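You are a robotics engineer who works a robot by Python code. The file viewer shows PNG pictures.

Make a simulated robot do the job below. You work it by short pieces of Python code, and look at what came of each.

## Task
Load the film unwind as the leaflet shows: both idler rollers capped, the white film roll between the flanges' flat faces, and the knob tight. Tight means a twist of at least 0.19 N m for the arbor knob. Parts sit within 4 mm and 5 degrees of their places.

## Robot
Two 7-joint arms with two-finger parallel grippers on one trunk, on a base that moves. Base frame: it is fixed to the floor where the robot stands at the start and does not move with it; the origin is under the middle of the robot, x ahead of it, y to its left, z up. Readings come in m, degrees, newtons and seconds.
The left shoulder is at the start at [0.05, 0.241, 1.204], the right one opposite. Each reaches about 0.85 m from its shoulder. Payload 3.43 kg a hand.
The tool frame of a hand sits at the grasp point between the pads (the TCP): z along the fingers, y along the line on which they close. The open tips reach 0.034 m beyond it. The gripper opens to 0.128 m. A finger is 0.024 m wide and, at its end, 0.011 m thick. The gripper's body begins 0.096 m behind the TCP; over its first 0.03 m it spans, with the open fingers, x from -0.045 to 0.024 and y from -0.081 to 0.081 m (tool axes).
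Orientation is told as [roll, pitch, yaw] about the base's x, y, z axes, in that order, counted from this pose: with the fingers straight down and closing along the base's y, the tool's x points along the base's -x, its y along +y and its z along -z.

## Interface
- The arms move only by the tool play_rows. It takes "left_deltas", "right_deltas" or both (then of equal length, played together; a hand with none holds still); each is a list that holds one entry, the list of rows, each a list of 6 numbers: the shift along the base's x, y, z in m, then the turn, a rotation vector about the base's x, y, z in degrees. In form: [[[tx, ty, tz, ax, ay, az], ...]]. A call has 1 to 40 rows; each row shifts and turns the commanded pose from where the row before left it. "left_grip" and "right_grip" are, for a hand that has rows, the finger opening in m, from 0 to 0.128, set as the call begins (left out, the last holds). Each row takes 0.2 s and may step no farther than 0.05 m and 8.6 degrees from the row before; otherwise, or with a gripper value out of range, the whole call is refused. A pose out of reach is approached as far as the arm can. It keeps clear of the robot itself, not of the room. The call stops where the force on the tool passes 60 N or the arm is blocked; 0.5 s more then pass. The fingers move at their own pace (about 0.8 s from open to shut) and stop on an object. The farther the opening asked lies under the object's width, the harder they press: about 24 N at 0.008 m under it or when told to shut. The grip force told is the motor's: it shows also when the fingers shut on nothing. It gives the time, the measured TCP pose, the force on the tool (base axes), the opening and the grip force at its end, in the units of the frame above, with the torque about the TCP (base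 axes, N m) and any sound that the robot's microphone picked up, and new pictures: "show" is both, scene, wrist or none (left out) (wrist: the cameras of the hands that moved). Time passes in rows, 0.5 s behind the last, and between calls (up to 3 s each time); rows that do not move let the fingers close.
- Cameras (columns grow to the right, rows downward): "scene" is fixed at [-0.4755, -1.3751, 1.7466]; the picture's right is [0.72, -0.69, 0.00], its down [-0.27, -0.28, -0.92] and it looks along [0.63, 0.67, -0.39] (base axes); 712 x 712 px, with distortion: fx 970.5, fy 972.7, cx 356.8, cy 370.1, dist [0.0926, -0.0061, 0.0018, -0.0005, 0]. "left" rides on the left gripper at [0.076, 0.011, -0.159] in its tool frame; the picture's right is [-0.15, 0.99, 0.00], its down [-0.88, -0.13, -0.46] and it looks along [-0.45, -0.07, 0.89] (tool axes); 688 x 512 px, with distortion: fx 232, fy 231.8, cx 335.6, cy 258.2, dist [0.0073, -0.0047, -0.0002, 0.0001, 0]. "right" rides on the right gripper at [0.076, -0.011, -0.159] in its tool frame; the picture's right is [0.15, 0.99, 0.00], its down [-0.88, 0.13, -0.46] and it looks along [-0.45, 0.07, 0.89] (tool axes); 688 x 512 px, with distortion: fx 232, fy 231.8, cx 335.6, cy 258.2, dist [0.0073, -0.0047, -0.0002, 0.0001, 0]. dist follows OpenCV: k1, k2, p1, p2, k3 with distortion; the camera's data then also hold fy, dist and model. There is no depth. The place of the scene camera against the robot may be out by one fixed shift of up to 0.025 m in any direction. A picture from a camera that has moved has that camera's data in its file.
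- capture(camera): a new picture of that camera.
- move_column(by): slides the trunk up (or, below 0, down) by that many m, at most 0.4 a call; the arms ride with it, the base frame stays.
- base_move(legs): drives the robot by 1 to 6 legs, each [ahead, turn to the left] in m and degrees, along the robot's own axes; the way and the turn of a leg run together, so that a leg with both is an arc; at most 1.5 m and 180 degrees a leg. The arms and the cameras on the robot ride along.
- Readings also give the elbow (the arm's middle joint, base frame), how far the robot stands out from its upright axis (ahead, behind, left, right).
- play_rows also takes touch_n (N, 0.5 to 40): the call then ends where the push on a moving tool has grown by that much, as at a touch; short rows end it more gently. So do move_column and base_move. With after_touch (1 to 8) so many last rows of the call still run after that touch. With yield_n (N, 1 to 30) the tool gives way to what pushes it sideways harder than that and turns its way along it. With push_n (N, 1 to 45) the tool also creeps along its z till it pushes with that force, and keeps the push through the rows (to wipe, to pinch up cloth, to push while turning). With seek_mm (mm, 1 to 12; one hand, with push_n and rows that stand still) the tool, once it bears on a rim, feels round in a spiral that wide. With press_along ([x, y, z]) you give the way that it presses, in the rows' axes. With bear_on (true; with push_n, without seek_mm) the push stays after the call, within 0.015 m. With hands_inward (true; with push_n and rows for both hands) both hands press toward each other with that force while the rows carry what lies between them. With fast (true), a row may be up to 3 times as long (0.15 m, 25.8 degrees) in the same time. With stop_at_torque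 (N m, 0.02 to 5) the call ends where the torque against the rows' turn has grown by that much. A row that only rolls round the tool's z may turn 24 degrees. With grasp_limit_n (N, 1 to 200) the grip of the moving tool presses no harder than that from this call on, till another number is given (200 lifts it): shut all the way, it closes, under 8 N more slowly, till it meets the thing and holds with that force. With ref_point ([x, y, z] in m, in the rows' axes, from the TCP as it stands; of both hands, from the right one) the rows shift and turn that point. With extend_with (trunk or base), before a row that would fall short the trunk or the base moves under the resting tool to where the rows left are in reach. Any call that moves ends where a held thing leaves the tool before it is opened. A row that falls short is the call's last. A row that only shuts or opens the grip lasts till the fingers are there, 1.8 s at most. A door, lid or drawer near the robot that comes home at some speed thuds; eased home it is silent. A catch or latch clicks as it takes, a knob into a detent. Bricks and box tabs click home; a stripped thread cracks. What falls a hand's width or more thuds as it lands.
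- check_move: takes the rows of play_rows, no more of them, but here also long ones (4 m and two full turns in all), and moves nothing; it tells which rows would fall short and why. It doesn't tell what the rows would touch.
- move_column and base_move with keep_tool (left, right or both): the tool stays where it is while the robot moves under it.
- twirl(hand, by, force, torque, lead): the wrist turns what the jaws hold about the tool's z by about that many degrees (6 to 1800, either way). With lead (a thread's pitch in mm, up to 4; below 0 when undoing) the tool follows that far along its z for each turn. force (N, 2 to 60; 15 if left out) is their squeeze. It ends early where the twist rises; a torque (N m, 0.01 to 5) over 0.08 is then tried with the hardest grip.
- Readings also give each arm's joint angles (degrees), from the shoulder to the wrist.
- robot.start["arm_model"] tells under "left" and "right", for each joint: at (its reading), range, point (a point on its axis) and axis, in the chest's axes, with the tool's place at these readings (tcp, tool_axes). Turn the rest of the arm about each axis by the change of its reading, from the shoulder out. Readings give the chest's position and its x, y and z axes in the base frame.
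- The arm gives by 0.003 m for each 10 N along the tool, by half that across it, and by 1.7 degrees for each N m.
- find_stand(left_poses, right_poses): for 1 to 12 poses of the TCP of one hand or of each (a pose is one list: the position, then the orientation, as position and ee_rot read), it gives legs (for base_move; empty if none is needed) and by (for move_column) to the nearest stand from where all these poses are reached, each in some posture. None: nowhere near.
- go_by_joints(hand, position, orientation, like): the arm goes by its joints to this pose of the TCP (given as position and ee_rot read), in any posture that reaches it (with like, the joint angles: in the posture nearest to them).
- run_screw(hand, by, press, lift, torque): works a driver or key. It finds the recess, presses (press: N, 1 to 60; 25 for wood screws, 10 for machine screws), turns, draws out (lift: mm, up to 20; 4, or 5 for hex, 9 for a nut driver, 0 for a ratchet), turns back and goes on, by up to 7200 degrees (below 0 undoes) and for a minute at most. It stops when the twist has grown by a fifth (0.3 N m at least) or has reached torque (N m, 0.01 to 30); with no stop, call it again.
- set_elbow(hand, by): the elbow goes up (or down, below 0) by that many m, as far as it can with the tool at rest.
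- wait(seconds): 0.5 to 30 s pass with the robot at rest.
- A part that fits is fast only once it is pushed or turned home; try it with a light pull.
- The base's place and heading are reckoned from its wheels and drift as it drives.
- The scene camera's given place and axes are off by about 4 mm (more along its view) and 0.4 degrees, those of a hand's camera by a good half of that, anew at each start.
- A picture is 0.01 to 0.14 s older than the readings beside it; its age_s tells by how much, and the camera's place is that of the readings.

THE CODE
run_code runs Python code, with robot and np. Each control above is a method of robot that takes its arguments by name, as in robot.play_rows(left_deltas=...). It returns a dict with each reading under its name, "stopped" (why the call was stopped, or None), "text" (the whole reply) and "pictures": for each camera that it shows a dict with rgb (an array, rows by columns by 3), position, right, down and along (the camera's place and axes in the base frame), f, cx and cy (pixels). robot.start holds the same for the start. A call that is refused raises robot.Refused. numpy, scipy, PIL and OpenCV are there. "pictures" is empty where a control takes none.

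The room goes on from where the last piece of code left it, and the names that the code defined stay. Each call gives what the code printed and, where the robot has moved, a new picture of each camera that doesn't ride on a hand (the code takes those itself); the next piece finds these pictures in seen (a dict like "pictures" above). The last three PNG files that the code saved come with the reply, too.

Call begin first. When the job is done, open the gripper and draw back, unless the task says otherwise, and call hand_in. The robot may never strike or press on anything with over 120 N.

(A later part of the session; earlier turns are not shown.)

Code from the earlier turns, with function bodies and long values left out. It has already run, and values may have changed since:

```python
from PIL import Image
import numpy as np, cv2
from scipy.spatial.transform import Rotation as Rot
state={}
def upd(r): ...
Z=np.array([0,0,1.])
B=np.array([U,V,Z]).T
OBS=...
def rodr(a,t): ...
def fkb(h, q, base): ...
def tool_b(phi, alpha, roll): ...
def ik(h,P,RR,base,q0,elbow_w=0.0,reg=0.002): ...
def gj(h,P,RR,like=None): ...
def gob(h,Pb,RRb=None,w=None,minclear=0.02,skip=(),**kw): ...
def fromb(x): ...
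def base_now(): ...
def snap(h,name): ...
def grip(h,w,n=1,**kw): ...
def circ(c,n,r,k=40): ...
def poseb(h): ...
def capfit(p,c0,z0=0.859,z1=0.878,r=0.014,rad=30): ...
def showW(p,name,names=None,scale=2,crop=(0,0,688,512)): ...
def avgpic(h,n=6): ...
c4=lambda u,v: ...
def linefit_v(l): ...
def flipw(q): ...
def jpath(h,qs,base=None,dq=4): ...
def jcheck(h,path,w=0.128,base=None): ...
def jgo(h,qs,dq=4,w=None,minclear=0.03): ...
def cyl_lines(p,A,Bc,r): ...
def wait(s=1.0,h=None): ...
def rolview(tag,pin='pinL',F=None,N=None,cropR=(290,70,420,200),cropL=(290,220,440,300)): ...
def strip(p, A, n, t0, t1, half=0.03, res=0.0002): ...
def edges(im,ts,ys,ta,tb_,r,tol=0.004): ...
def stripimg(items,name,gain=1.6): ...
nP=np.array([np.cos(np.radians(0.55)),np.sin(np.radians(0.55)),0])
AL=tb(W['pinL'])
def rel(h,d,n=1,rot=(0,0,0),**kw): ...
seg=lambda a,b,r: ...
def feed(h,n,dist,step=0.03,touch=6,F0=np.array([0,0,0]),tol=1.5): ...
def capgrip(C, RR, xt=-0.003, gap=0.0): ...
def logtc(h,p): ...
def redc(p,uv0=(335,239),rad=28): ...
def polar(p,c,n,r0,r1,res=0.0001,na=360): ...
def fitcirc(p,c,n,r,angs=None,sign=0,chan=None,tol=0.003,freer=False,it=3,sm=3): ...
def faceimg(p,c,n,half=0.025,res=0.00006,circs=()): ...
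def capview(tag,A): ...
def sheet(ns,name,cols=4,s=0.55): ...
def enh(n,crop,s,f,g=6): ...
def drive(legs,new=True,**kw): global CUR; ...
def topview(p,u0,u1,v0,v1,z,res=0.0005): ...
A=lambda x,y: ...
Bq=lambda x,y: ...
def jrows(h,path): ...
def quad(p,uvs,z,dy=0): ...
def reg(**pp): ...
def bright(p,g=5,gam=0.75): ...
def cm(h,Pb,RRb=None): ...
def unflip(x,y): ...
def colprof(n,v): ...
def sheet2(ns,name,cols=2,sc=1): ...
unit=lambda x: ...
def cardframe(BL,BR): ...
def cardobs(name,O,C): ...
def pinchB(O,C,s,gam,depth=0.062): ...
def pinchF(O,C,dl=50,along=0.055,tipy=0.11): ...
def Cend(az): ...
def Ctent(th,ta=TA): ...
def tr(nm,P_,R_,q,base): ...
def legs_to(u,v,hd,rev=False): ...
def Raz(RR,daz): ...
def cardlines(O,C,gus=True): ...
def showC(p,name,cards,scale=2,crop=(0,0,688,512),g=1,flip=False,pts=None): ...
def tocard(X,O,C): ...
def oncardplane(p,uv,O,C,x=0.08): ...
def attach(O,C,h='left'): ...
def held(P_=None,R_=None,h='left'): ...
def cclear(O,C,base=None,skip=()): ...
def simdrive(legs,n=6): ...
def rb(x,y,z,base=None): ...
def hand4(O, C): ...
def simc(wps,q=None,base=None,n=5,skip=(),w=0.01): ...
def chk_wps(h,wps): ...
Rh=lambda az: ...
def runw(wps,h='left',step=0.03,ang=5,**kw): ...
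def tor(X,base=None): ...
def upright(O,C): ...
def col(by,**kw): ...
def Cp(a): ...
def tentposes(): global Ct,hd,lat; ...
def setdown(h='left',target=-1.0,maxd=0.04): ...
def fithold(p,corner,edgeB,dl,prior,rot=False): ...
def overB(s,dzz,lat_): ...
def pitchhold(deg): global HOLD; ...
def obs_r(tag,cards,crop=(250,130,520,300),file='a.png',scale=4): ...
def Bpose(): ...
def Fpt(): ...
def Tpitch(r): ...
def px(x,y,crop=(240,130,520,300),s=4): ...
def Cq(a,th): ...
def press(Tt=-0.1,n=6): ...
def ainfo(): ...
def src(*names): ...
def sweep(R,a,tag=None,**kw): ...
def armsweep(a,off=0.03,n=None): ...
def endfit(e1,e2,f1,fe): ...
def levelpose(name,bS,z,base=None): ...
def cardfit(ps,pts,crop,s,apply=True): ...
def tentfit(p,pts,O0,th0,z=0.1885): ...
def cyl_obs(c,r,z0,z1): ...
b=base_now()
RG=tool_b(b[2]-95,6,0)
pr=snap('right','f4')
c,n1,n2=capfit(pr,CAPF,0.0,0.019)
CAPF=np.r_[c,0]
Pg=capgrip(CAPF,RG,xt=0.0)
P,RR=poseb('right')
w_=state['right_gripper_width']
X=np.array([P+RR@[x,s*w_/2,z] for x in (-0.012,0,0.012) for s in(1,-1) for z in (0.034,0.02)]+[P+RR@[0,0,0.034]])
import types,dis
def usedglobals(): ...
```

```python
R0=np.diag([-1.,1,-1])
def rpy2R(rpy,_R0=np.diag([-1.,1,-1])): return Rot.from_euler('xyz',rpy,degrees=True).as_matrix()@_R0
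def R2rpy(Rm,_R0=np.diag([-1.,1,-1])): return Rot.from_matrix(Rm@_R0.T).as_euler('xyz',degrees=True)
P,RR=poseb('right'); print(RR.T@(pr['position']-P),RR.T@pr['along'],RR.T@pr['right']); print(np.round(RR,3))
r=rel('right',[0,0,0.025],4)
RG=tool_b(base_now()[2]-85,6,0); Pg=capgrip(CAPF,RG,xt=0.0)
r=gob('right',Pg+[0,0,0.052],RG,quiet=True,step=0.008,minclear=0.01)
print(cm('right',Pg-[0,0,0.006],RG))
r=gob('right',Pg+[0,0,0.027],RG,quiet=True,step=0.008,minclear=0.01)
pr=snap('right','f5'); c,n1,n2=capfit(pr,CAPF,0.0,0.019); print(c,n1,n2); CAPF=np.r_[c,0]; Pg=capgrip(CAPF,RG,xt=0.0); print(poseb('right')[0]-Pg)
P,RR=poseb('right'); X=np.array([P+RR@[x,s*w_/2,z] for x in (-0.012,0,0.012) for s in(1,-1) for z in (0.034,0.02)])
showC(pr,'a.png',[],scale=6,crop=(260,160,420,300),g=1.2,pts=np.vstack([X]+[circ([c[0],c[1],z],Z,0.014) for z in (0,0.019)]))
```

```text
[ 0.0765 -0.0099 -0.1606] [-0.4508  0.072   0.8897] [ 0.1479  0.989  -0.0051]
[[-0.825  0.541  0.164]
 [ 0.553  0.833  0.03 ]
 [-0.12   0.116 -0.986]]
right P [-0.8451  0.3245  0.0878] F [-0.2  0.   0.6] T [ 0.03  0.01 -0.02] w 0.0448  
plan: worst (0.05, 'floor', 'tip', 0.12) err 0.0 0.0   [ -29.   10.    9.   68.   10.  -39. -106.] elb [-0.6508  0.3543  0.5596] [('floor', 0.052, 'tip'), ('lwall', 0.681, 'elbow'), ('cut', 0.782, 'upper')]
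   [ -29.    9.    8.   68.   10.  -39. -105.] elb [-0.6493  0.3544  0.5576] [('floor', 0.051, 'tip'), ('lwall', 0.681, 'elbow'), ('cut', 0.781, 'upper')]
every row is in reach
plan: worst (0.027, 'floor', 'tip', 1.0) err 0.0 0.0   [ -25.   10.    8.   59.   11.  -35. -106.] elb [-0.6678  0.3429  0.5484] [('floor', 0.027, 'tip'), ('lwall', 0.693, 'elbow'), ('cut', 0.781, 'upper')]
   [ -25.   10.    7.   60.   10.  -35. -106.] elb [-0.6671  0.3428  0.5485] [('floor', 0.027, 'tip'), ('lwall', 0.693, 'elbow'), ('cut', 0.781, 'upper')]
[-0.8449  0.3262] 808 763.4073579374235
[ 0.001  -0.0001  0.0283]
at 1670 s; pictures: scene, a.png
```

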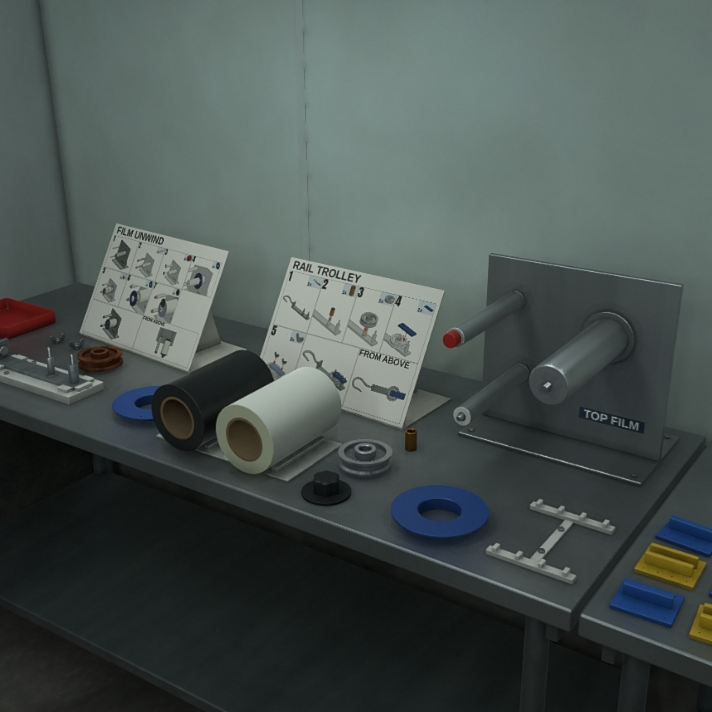

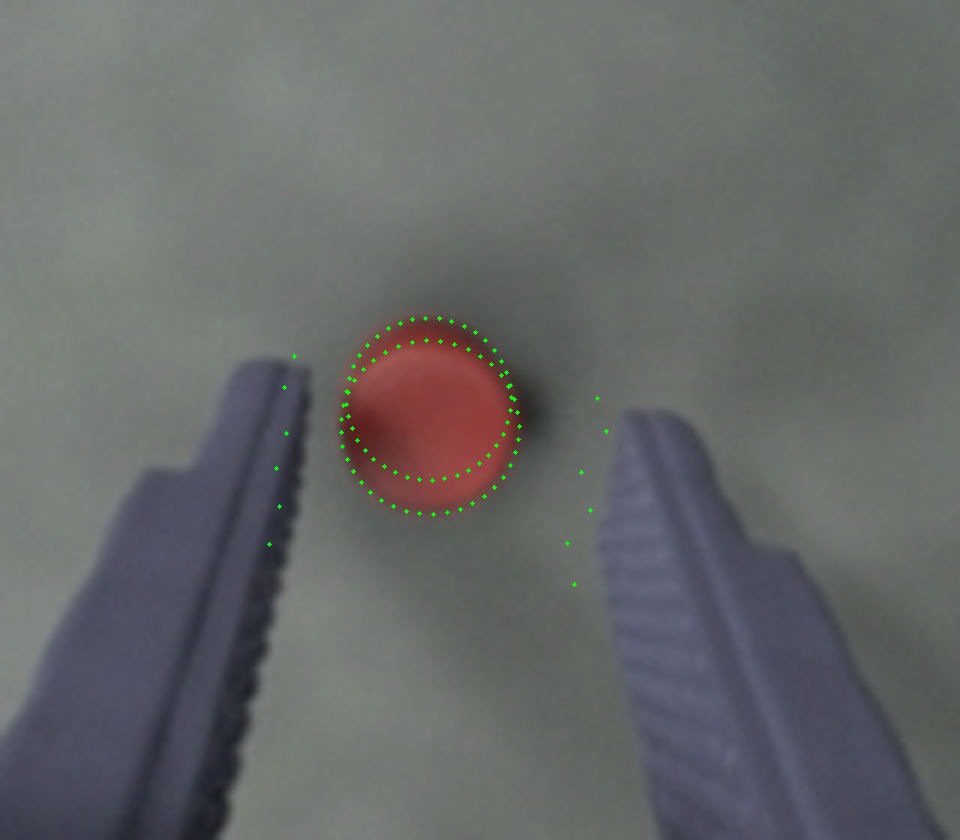

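```python
P,RR=poseb('right'); tg=Pg-RR[:,1]*0.0025
r=rel('right',tg+[0,0,0.008]-P,6)
r=rel('right',[0,0,-0.014],14,touch_n=2.0); r=wait(0.5,'right'); print(poseb('right')[0]-tg)
pr=snap('right','f6'); c,n1,n2=capfit(pr,CAPF,0.0,0.019); print(c,n1,n2); P,RR=poseb('right'); print(RR.T@(np.r_[c,0]-P))
showC(pr,'a.png',[],scale=6,crop=(260,160,420,300),g=1.2)
```

```text
right P [-0.8441  0.3223  0.0426] F [-0.5  0.   0.1] T [ 0.03 -0.01 -0.02] w 0.0448  
right p [-0.8974, 0.1684, 0.0343] rot [0.2, 6.0, -38.4] F [-0.9, 0.3, 0.2] T [-0.02, -0.02, 0.03] w 0.0448 gf 0.0 J [-18.2, 10.1, 5.6, 45.8, 11.5, -28.3, -107.3]
STOPPED stopped in row 9 (right hand): the force on the tool changed by as much as was asked; the commanded pose now lies on the row's line, as far along as the tool got
  | right joints allow a turn about the tool's z of: [10.0, -150.0] | stops so far: 2 | stopped in row 9 (right hand): the force on the tool changed by as much as was asked; the commanded pose now lies on the row's line, as far along as the tool got
right P [-0.8464  0.3232  0.0343] F [-0.8  0.5  0.2] T [-0.02 -0.02  0.03] w 0.0448  stopped in row 9 (right hand): the force on the tool changed by as much as was asked; the commanded pose now lies on the row's line, as far along as the tool got
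right P [-0.8448  0.3238  0.0358] F [ 0.04  0.14 -0.24] T [-0.024 -0.016 -0.01 ] w 0.0448 gf 0.0 
[-0.0002  0.0019  0.0007]
[-0.8453  0.3268] 1056 974.4254275886342
[-0.0011  0.0014  0.0359]
at 1675 s; pictures: scene, a.png
```

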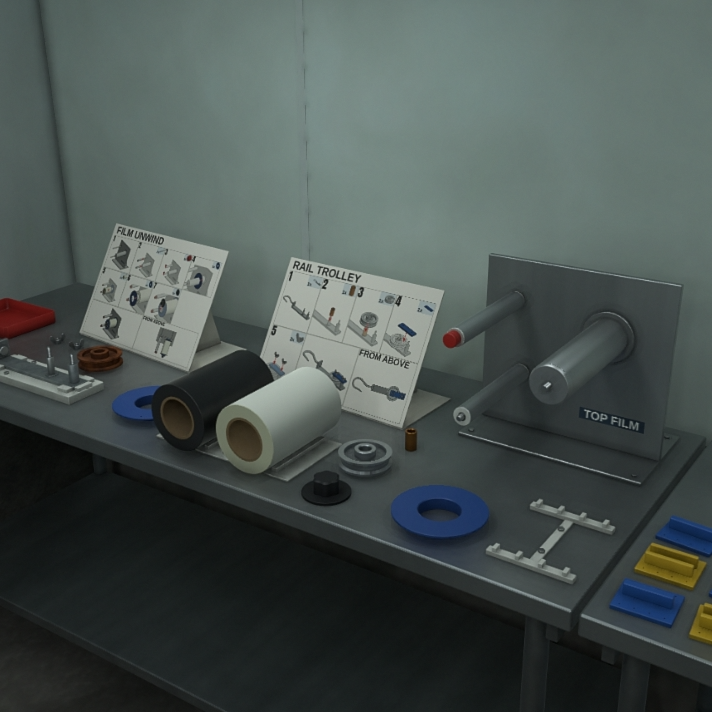

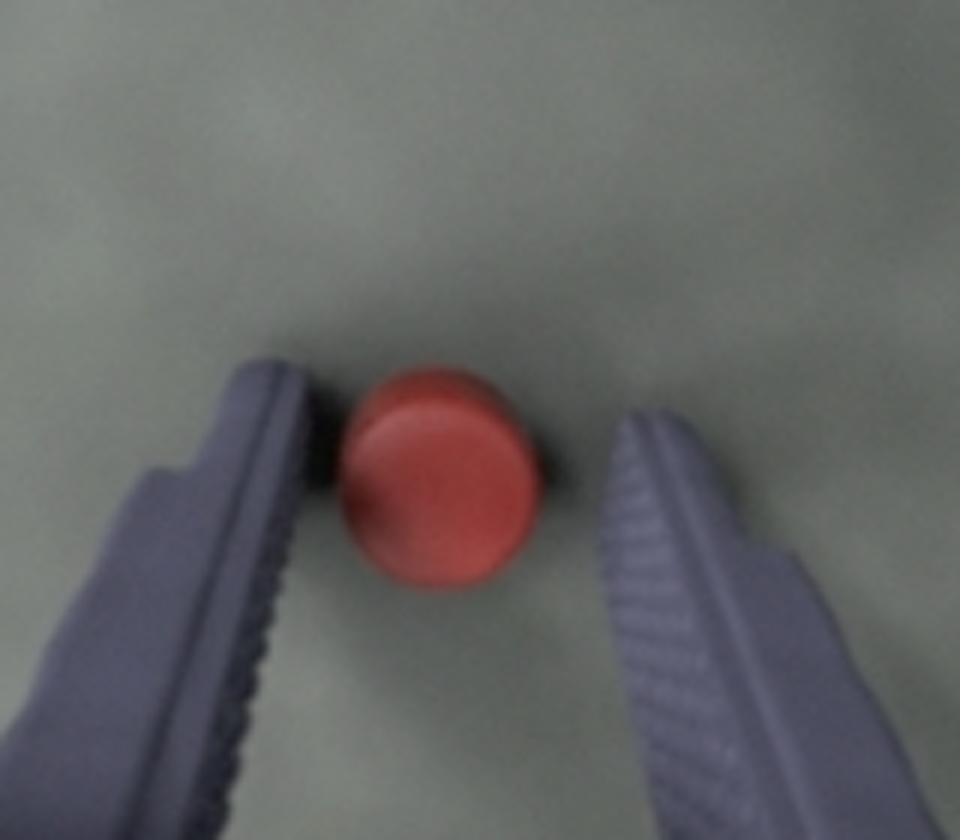

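```python
for i in range(3):
    r=rel('right',[0,0,-0.001],1); r=wait(0.5,'right')
    if (B.T@np.array(r['right_mean force']))[2]>0.6: break
r=rel('right',[0,0,0.0008],1); r=wait(0.5,'right')
```

```text
right P [-0.8447  0.3237  0.0358] F [-0.1  1.1  4. ] T [-0.06  0.02  0.04] w 0.0444  
right P [-0.8447  0.3238  0.0357] F [0.5  0.37 3.65] T [-0.041 -0.002  0.02 ] w 0.0444 gf 0.0 
right P [-0.8447  0.3238  0.0357] F [0.6 0.6 4. ] T [-0.04  0.05 -0.02] w 0.0446  
right P [-0.8447  0.3238  0.0357] F [0.32 0.06 3.48] T [-0.106  0.032  0.   ] w 0.0446 gf 0.1
at 1677 s; pictures: scene
```

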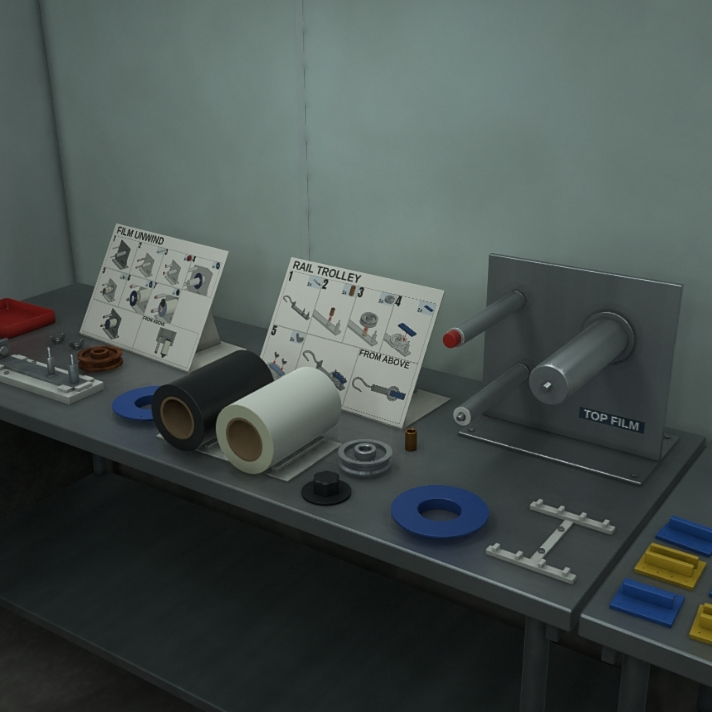

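```python
for i in range(3):
    r=rel('right',[0,0,0.001],1); r=wait(0.5,'right')
    if (B.T@np.array(r['right_mean force']))[2]<0.5: break
r=grip('right',0.0,n=8,quiet=True,grasp_limit_n=12); r=wait(0.6,'right')
P,RR=poseb('right'); pr=snap('right','f7'); c,n1,n2=capfit(pr,CAPF,0.0005,0.0195); print(c,n1,n2,redc(pr))
capO=RR.T@(np.r_[c,0.0005]-P); capD=RR.T@-Z; print(capO,capD)
r=rel('right',[0,0,0.03],6); r=wait(0.5,'right'); pr2=snap('right','f8'); print(redc(pr2))
showC(pr2,'a.png',[],scale=6,crop=(260,160,420,300),g=1.2)
```

```text
right P [-0.8444  0.3229  0.0359] F [-0.3 -0.4 -0.3] T [ 0.01  0.05 -0.02] w 0.045  
right P [-0.8442  0.323   0.0359] F [ 0.06 -0.19  0.3 ] T [ 0.022  0.006 -0.02 ] w 0.045 gf 0.0 
right P [-0.8441  0.3229  0.0359] F [ 0.24 -0.03  0.15] T [-0.016  0.024  0.01 ] w 0.0274 gf 12.1 
[-0.845   0.3297] 1026 1001.7165770654101 (336.19, 239.69, 1033)
[0.0021 0.0035 0.0358] [-0.1028 -0.0052  0.9947]
right P [-0.8448  0.3235  0.0672] F [-0.3 -0.1  0.5] T [ 0.03  0.   -0.03] w 0.0274  
right P [-0.8446  0.3235  0.0669] F [ 0.05  0.13 -0.66] T [-0.01   0.002  0.   ] w 0.0274 gf 11.4 
(336.8, 239.59, 978)
at 1684 s; pictures: scene, a.png
```

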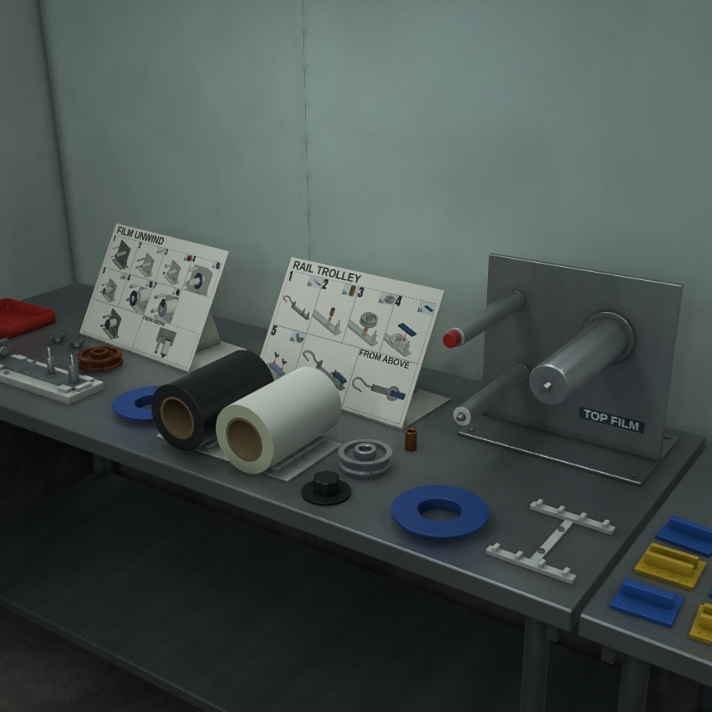

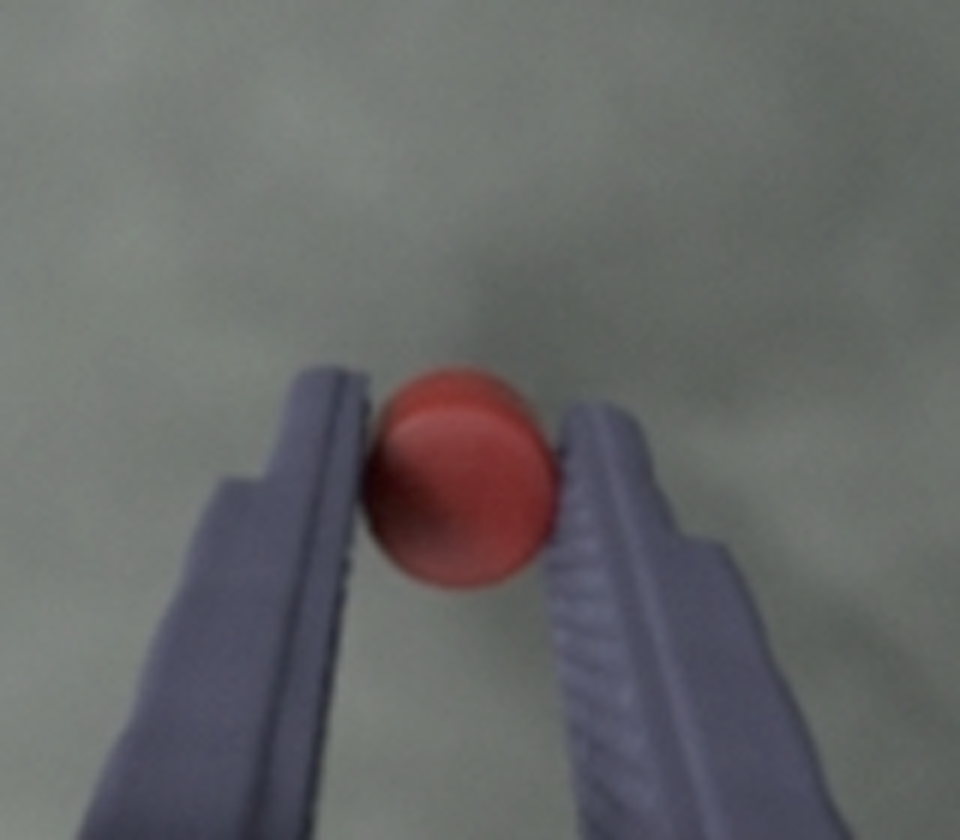

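```python
r=col(1.2-base_now()[3]); print(redc(snap('right','f9')),state['right_gripper_width'])
L=legs_to(-0.35,-0.447,0); print(L); simdrive(L,2)
r=drive(L); print(redc(snap('right','f9')),state['right_gripper_width'])
qs=[[5,35,-20,100,25,-40,-104],[50,45,-40,118,33,-50,-108]]
print(jcheck('right',jpath('right',[state['right_joint angles']]+qs),0.028))
for q in qs: P_,R_=fkb('right',np.array(q,float),base_now())[:2]; print(P_,R_[:,2],R_[:,0])
print(state['left_joint angles'],state['right_joint angles'])
```

```text
col [  -0.5474    0.066  -145.1085    1.1988]  
(336.37, 239.74, 996) 0.0274
[[0, 76.15132047129089], [0.5496549796391732, 0], [0, 68.95722402740043]]
[  -0.55    0.07 -107.03]  L white 0.42 R floor 0.4
[ -0.55   0.07 -68.96]  L black 0.28 R cut 0.33
[ -0.45  -0.19 -68.96]  L white 0.24 R cut 0.17
[ -0.35  -0.45 -68.96]  L pinU 0.19 R cut 0.25
[ -0.35  -0.45 -34.48]  L black 0.24 R cut 0.37
[-0.35 -0.45  0.  ]  L black 0.48 R floor 0.4
stand 85 [-0.3308 -0.4368  1.7845  1.1994] None  [0.429, 0.28, 0.862, 0.462]
(336.6, 240.04, 1031) 0.0274
(0.143, 'flR', 'tip', array([  20.,   38.,  -27.,  106.,   28.,  -43., -105.]))
[ 0.232  -0.6842  0.7926] [ 0.7608  0.2198 -0.6106] [ 0.5072 -0.7884  0.3481]
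[ 0.2782 -0.5552  1.1504] [ 0.8613  0.4603 -0.2152] [ 0.4347 -0.4482  0.7811]
[94.6, 86.9, -59.6, 32.8, -33.7, 105.4, -42.7] [-25.7, 10.2, 6.8, 61.3, 10.4, -36.5, -104.7]
at 1698 s; pictures: scene
```

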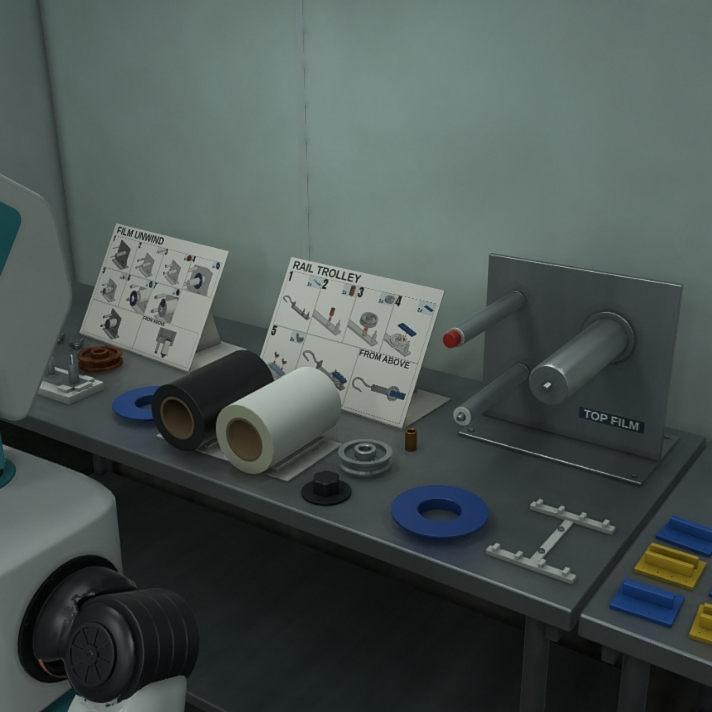

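```python
b=base_now(); bM=(-0.03,-0.447,0.0,b[3])
def rel2base(P,RR,bS,base=None):
    base=base or base_now(); return rb(*tor(P,bS),base),rodr(Z,np.radians(base[2]-bS[2]))@RR
RM=tool_b(0.55,96,0); print(RM@capD)
Pm=AL-nP*0.07-RM@capO+[0,0,0.06]
P1,R1=rel2base(Pm,RM,bM)
q,e,a=ik('right',P1,R1,b,np.array([30,20,-40,100,-40,-45,-110.])); print(np.round(q),e,a)
qsR=[[-5,25,-15,95,10,-40,-104],q]; print(jcheck('right',jpath('right',[state['right_joint angles']]+qsR),0.028))
PO,RO=np.array([0.64,-0.29,1.17]),tool_b(-72,88,0); P2,R2=rel2base(PO,RO,bM)
qo,e,a=ik('left',P2,R2,b,np.array([100,33,-138,53,45,66,-118.])); print(np.round(qo),e,a)
print(jcheck('left',jpath('left',[state['left_joint angles'],qo]),0.04))
```

```text
[0.9999 0.0148 0.0017]
[  25.    9.  -49.  104.  -55.  -56. -113.] 1.8742566608171866e-06 0.001098071400110263
(0.136, 'flR', 'tip', array([  15.,   15.,  -37.,  101.,  -32.,  -50., -110.]))
[ 108.   33. -139.   52.   44.   66. -110.] 7.01974744704443e-07 0.00045728329899349013
(0.175, 'white', 'body', array([ 108.,   33., -139.,   52.,   44.,   66., -110.]))
at 1698 s; pictures: none, as the robot has not moved
```

```python
r=jgo('right',qsR,dq=3); print(redc(snap('right','f9')),state['right_gripper_width'])
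r=gj('left',fromb(P2),B@R2,like=qo)
pl=snap('left','g1L'); pr=snap('right','g1R'); showW(pr,'a.png'); showW(pl,'b.png')
```

```text
jplan 34 (0.136, 'flR', 'tip', array([  14.,   15.,  -37.,  101.,  -31.,  -50., -109.]))
   [  14.   -4.  -35.  103.  -60.  -40. -125.] elb [-0.1836 -0.6427  0.9038] [('flR', 0.213, 'tip'), ('knob', 0.244, 'tip'), ('table', 0.281, 'box')]
(336.44, 239.3, 1010) 0.0274
left p [0.3759, -0.1626, 1.1709] rot [-1.7, 88.1, 119.8] F [0.4, 0.3, 0.4] T [0.03, 0.04, -0.06] w 0.0398 gf 0.1 J [105.7, 34.7, -132.7, 52.5, 37.9, 64.6, -108.0]
  | stops so far: 2
at 1711 s; pictures: scene, a.png, b.png
```

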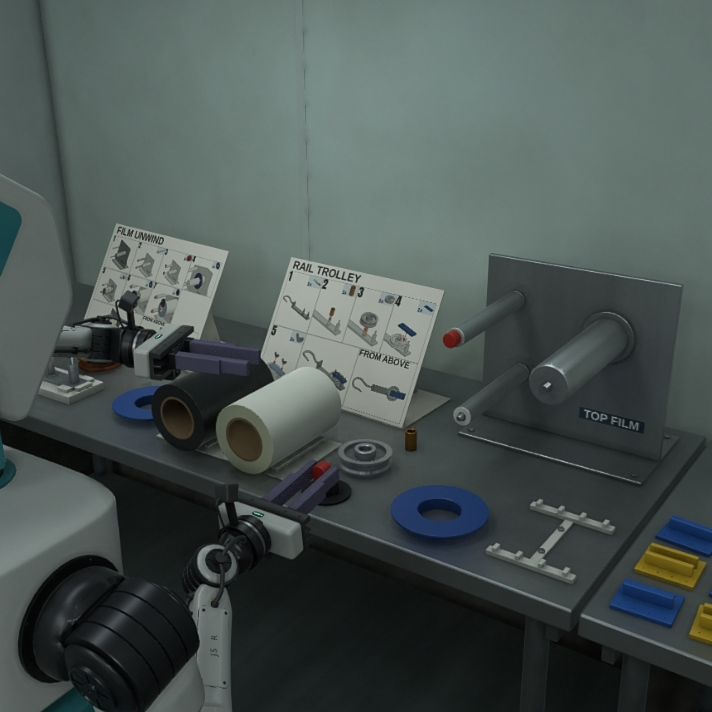

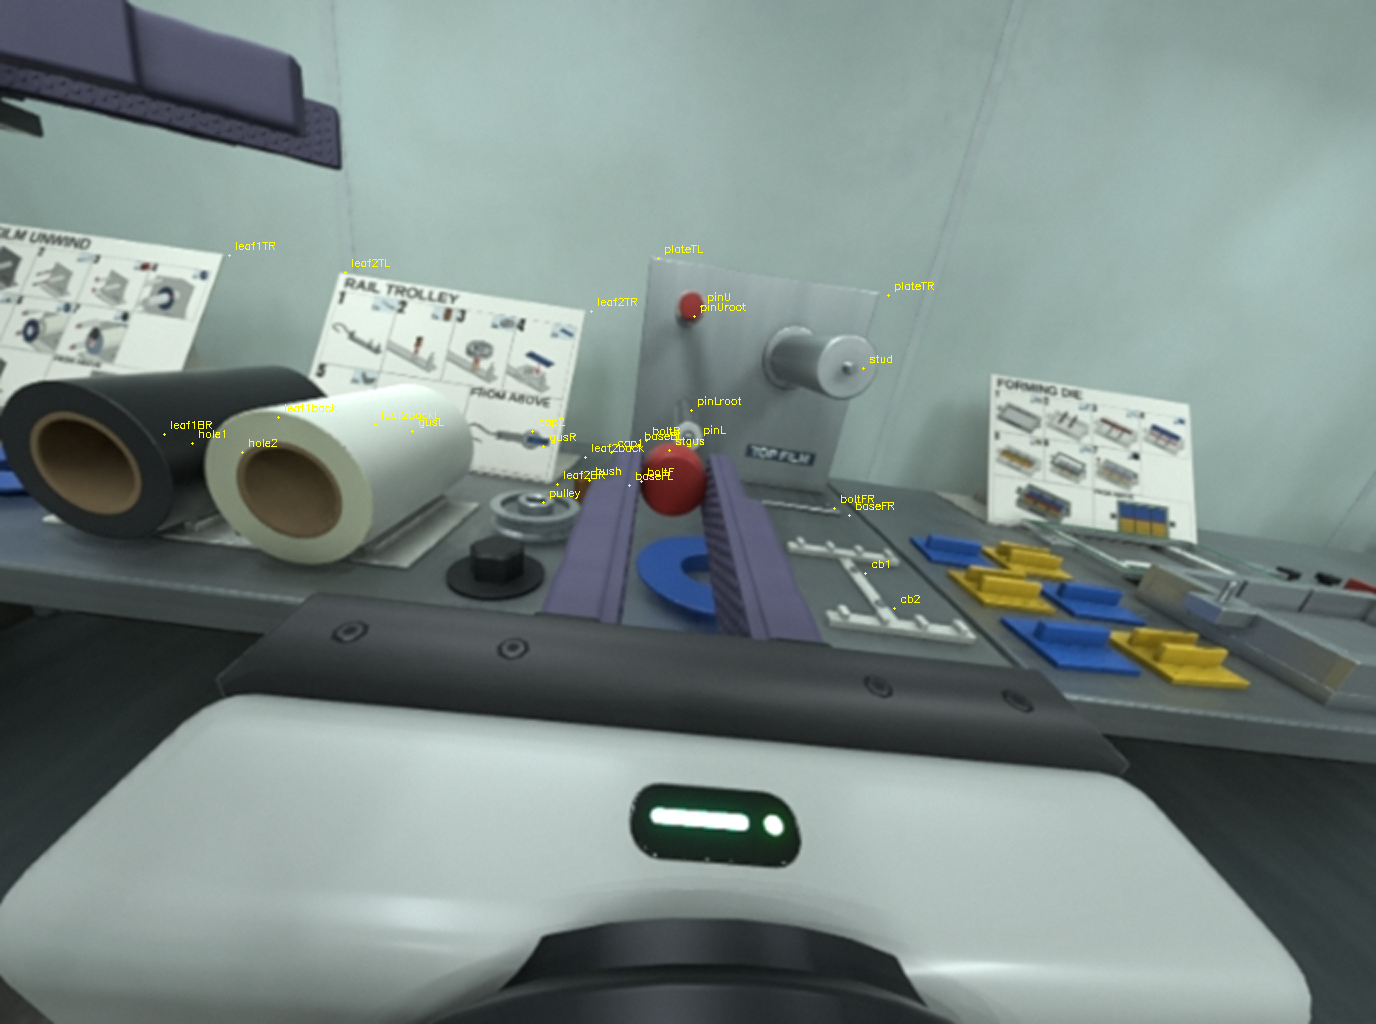

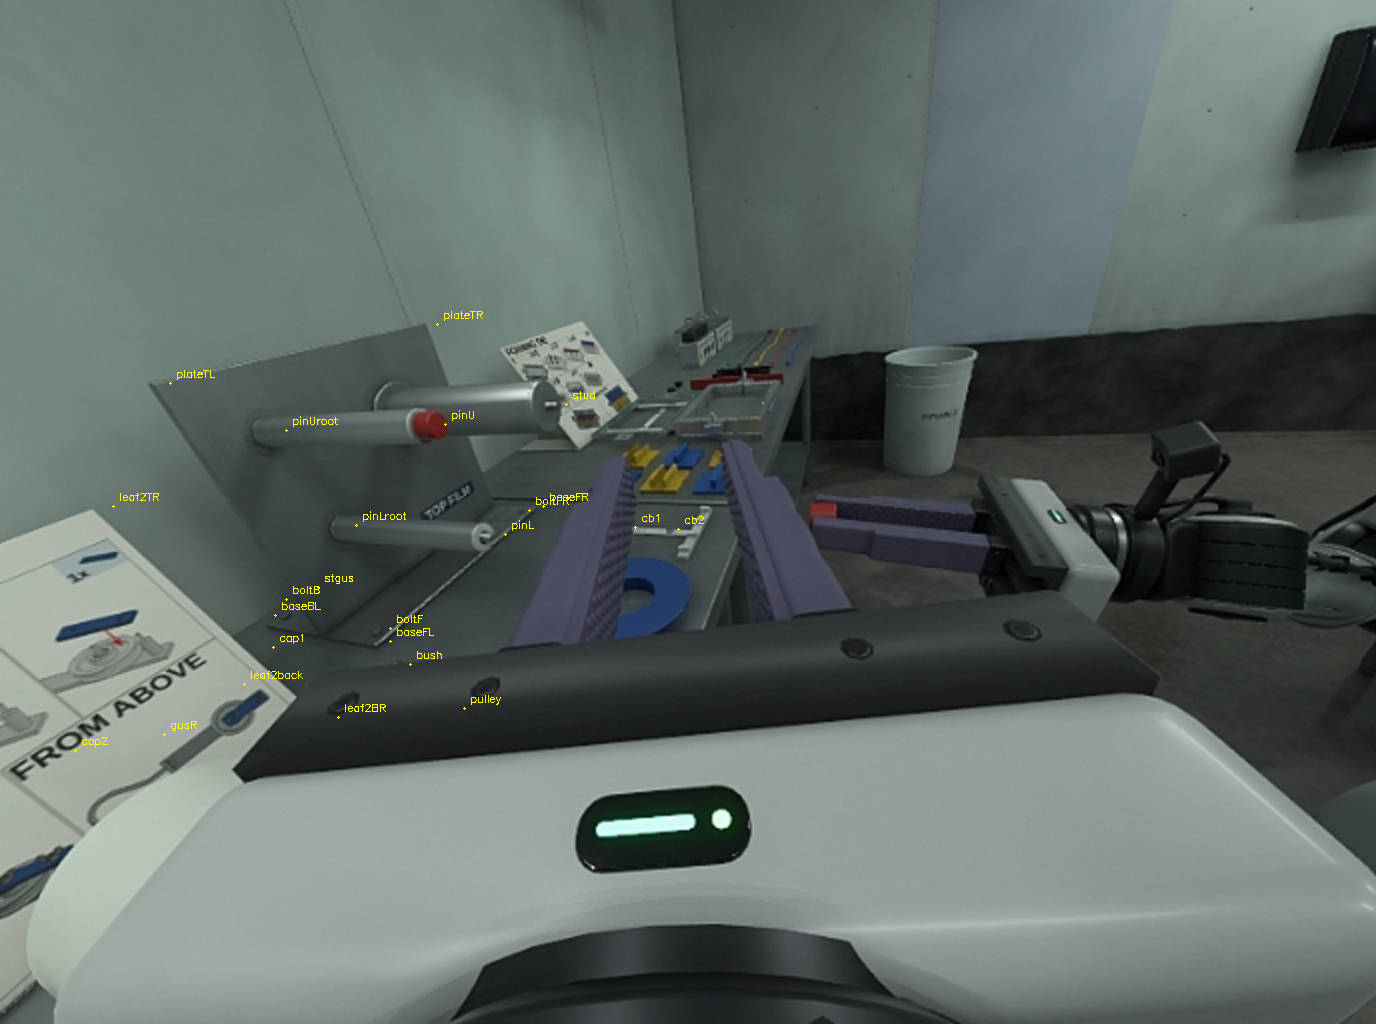

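```python
reg(g1R=dict(plateTL=(651,259),plateTR=(879,293),stud=(846,368),pinL=(688,435),leaf2TL=(339,272),leaf2TR=(585,310),cb1=(855,570),cb2=(881,603)),
    g1L=dict(plateTL=(150,383),plateTR=(426,324),stud=(556,405),pinL=(492,537),baseFL=(376,645),boltF=(376,632),leaf2TR=(93,510)))
r=robot.set_elbow(hand='right',by=0.04); upd(r); print(state['right_joint angles'])
b=base_now(); L=[[0,float(-b[2])],[float(-0.03-b[0]),0]]; 
if abs(b[2])<1.0: L=L[1:]
simdrive(L,2); r=drive(L)
pl=snap('left','g2L'); pr=snap('right','g2R'); showW(pr,'a.png'); showW(pl,'b.png'); print(redc(pr))
```

```text
stand 85 [-0.0069 -0.0296] -0.42218009531196166 rms 0.82 (-0.34114505048294363, -0.4424783593104146, 1.5165012328609424, 1.1993)
[30.2, 12.8, -55.3, 103.2, -52.8, -60.5, -107.9]
[-0.34 -0.44  0.76]  L white 0.18 R flR 0.21
[-0.34 -0.44  0.  ]  L white 0.18 R flR 0.22
[-0.19 -0.44  0.  ]  L white 0.12 R flR 0.15
[-0.03 -0.44  0.  ]  L white 0.12 R pinL 0.09
stand 86 [-0.0254 -0.4439 -0.0515  1.1976] None  [0.711, 0.28, 0.477, 0.356]
(336.46, 239.03, 1007)
at 1715 s; pictures: scene, a.png, b.png
```

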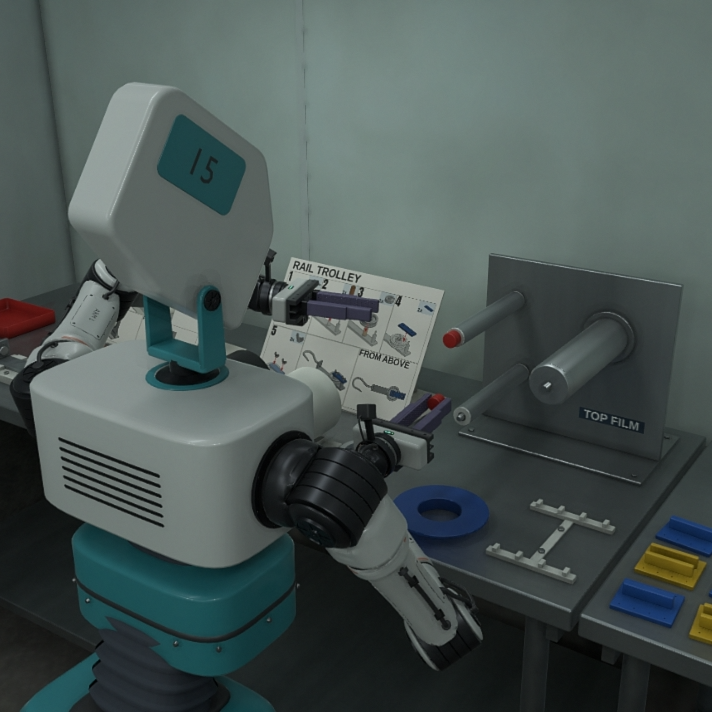

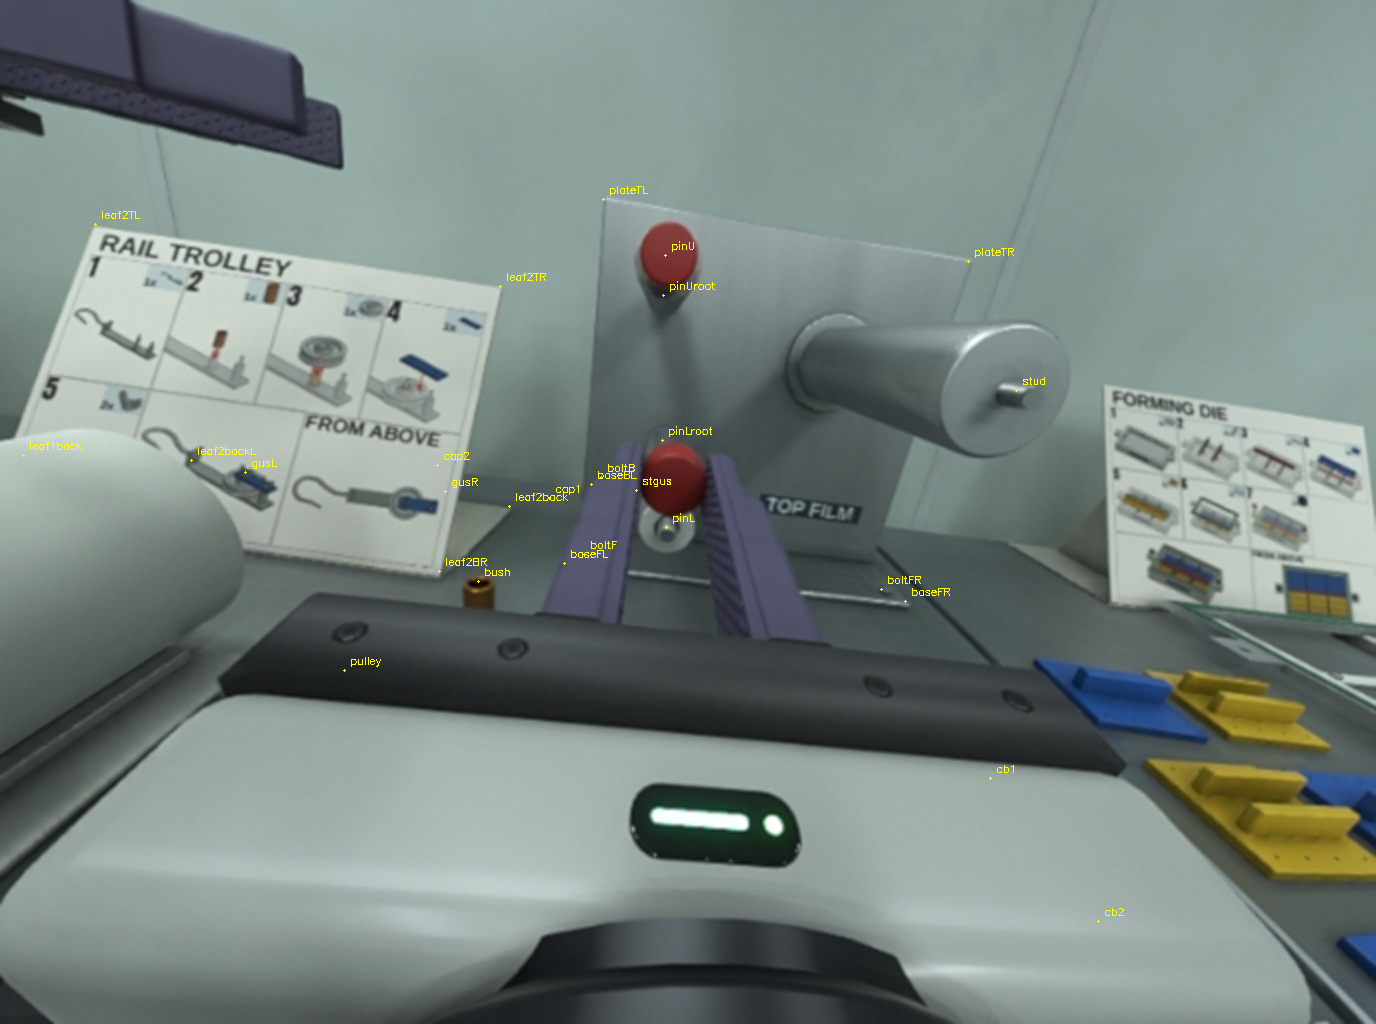

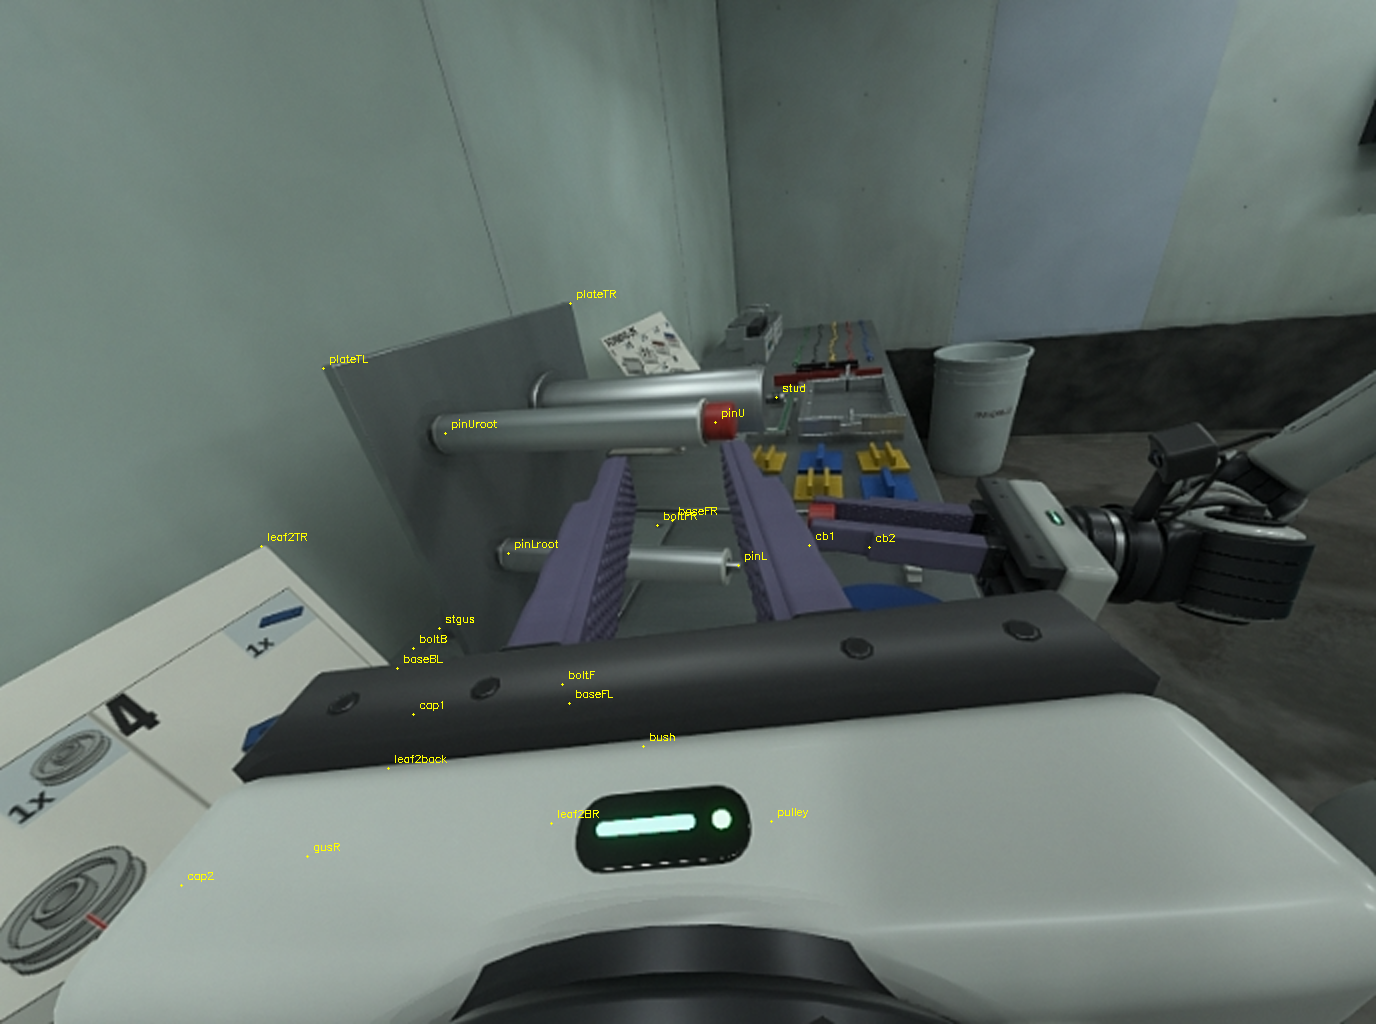

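```python
r=gob('left',[0.635,-0.29,1.12],tool_b(-76,84,0),w=0.128,quiet=True); r=grip('left',0.128,n=4,quiet=True)
pr=snap('right','g3R'); pl=snap('left','g3L'); ps=snap('scene','g3S')
cf,rf,e=fitcirc(pr,AL+nP*0.0125,nP,0.018,angs=[(150,390)],sign=-1,freer=True); print('face right cam',cf-nP*0.0125,rf,e)
Image.fromarray(faceimg(pr,AL+nP*0.0125,nP,circs=[(cf,rf),(AL,0.005)])).save('a.png')
stripimg([strip(pl,AL,nP,-0.06,0.06,res=0.0001),strip(ps,AL,nP,-0.06,0.06,res=0.0001)],'b.png',gain=1.3)
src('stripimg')
```

```text
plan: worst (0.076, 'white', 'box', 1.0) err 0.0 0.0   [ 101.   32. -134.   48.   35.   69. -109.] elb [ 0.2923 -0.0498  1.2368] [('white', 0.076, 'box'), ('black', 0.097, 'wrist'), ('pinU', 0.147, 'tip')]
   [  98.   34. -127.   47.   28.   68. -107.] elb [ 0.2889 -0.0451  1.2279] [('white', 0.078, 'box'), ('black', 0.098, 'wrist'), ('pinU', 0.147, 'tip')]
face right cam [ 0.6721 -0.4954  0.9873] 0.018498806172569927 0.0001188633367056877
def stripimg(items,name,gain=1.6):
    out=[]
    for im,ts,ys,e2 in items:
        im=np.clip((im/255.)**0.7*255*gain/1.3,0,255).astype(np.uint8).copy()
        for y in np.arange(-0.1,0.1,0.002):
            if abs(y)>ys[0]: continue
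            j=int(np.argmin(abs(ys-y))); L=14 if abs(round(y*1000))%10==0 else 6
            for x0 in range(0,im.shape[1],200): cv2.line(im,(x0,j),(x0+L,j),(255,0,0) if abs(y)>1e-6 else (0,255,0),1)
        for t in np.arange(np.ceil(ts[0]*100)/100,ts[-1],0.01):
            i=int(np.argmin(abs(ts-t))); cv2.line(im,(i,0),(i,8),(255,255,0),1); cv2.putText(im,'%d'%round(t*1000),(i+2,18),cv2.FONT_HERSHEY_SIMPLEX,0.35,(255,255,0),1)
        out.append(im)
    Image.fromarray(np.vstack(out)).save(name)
at 1718 s; pictures: scene, a.png, b.png
```

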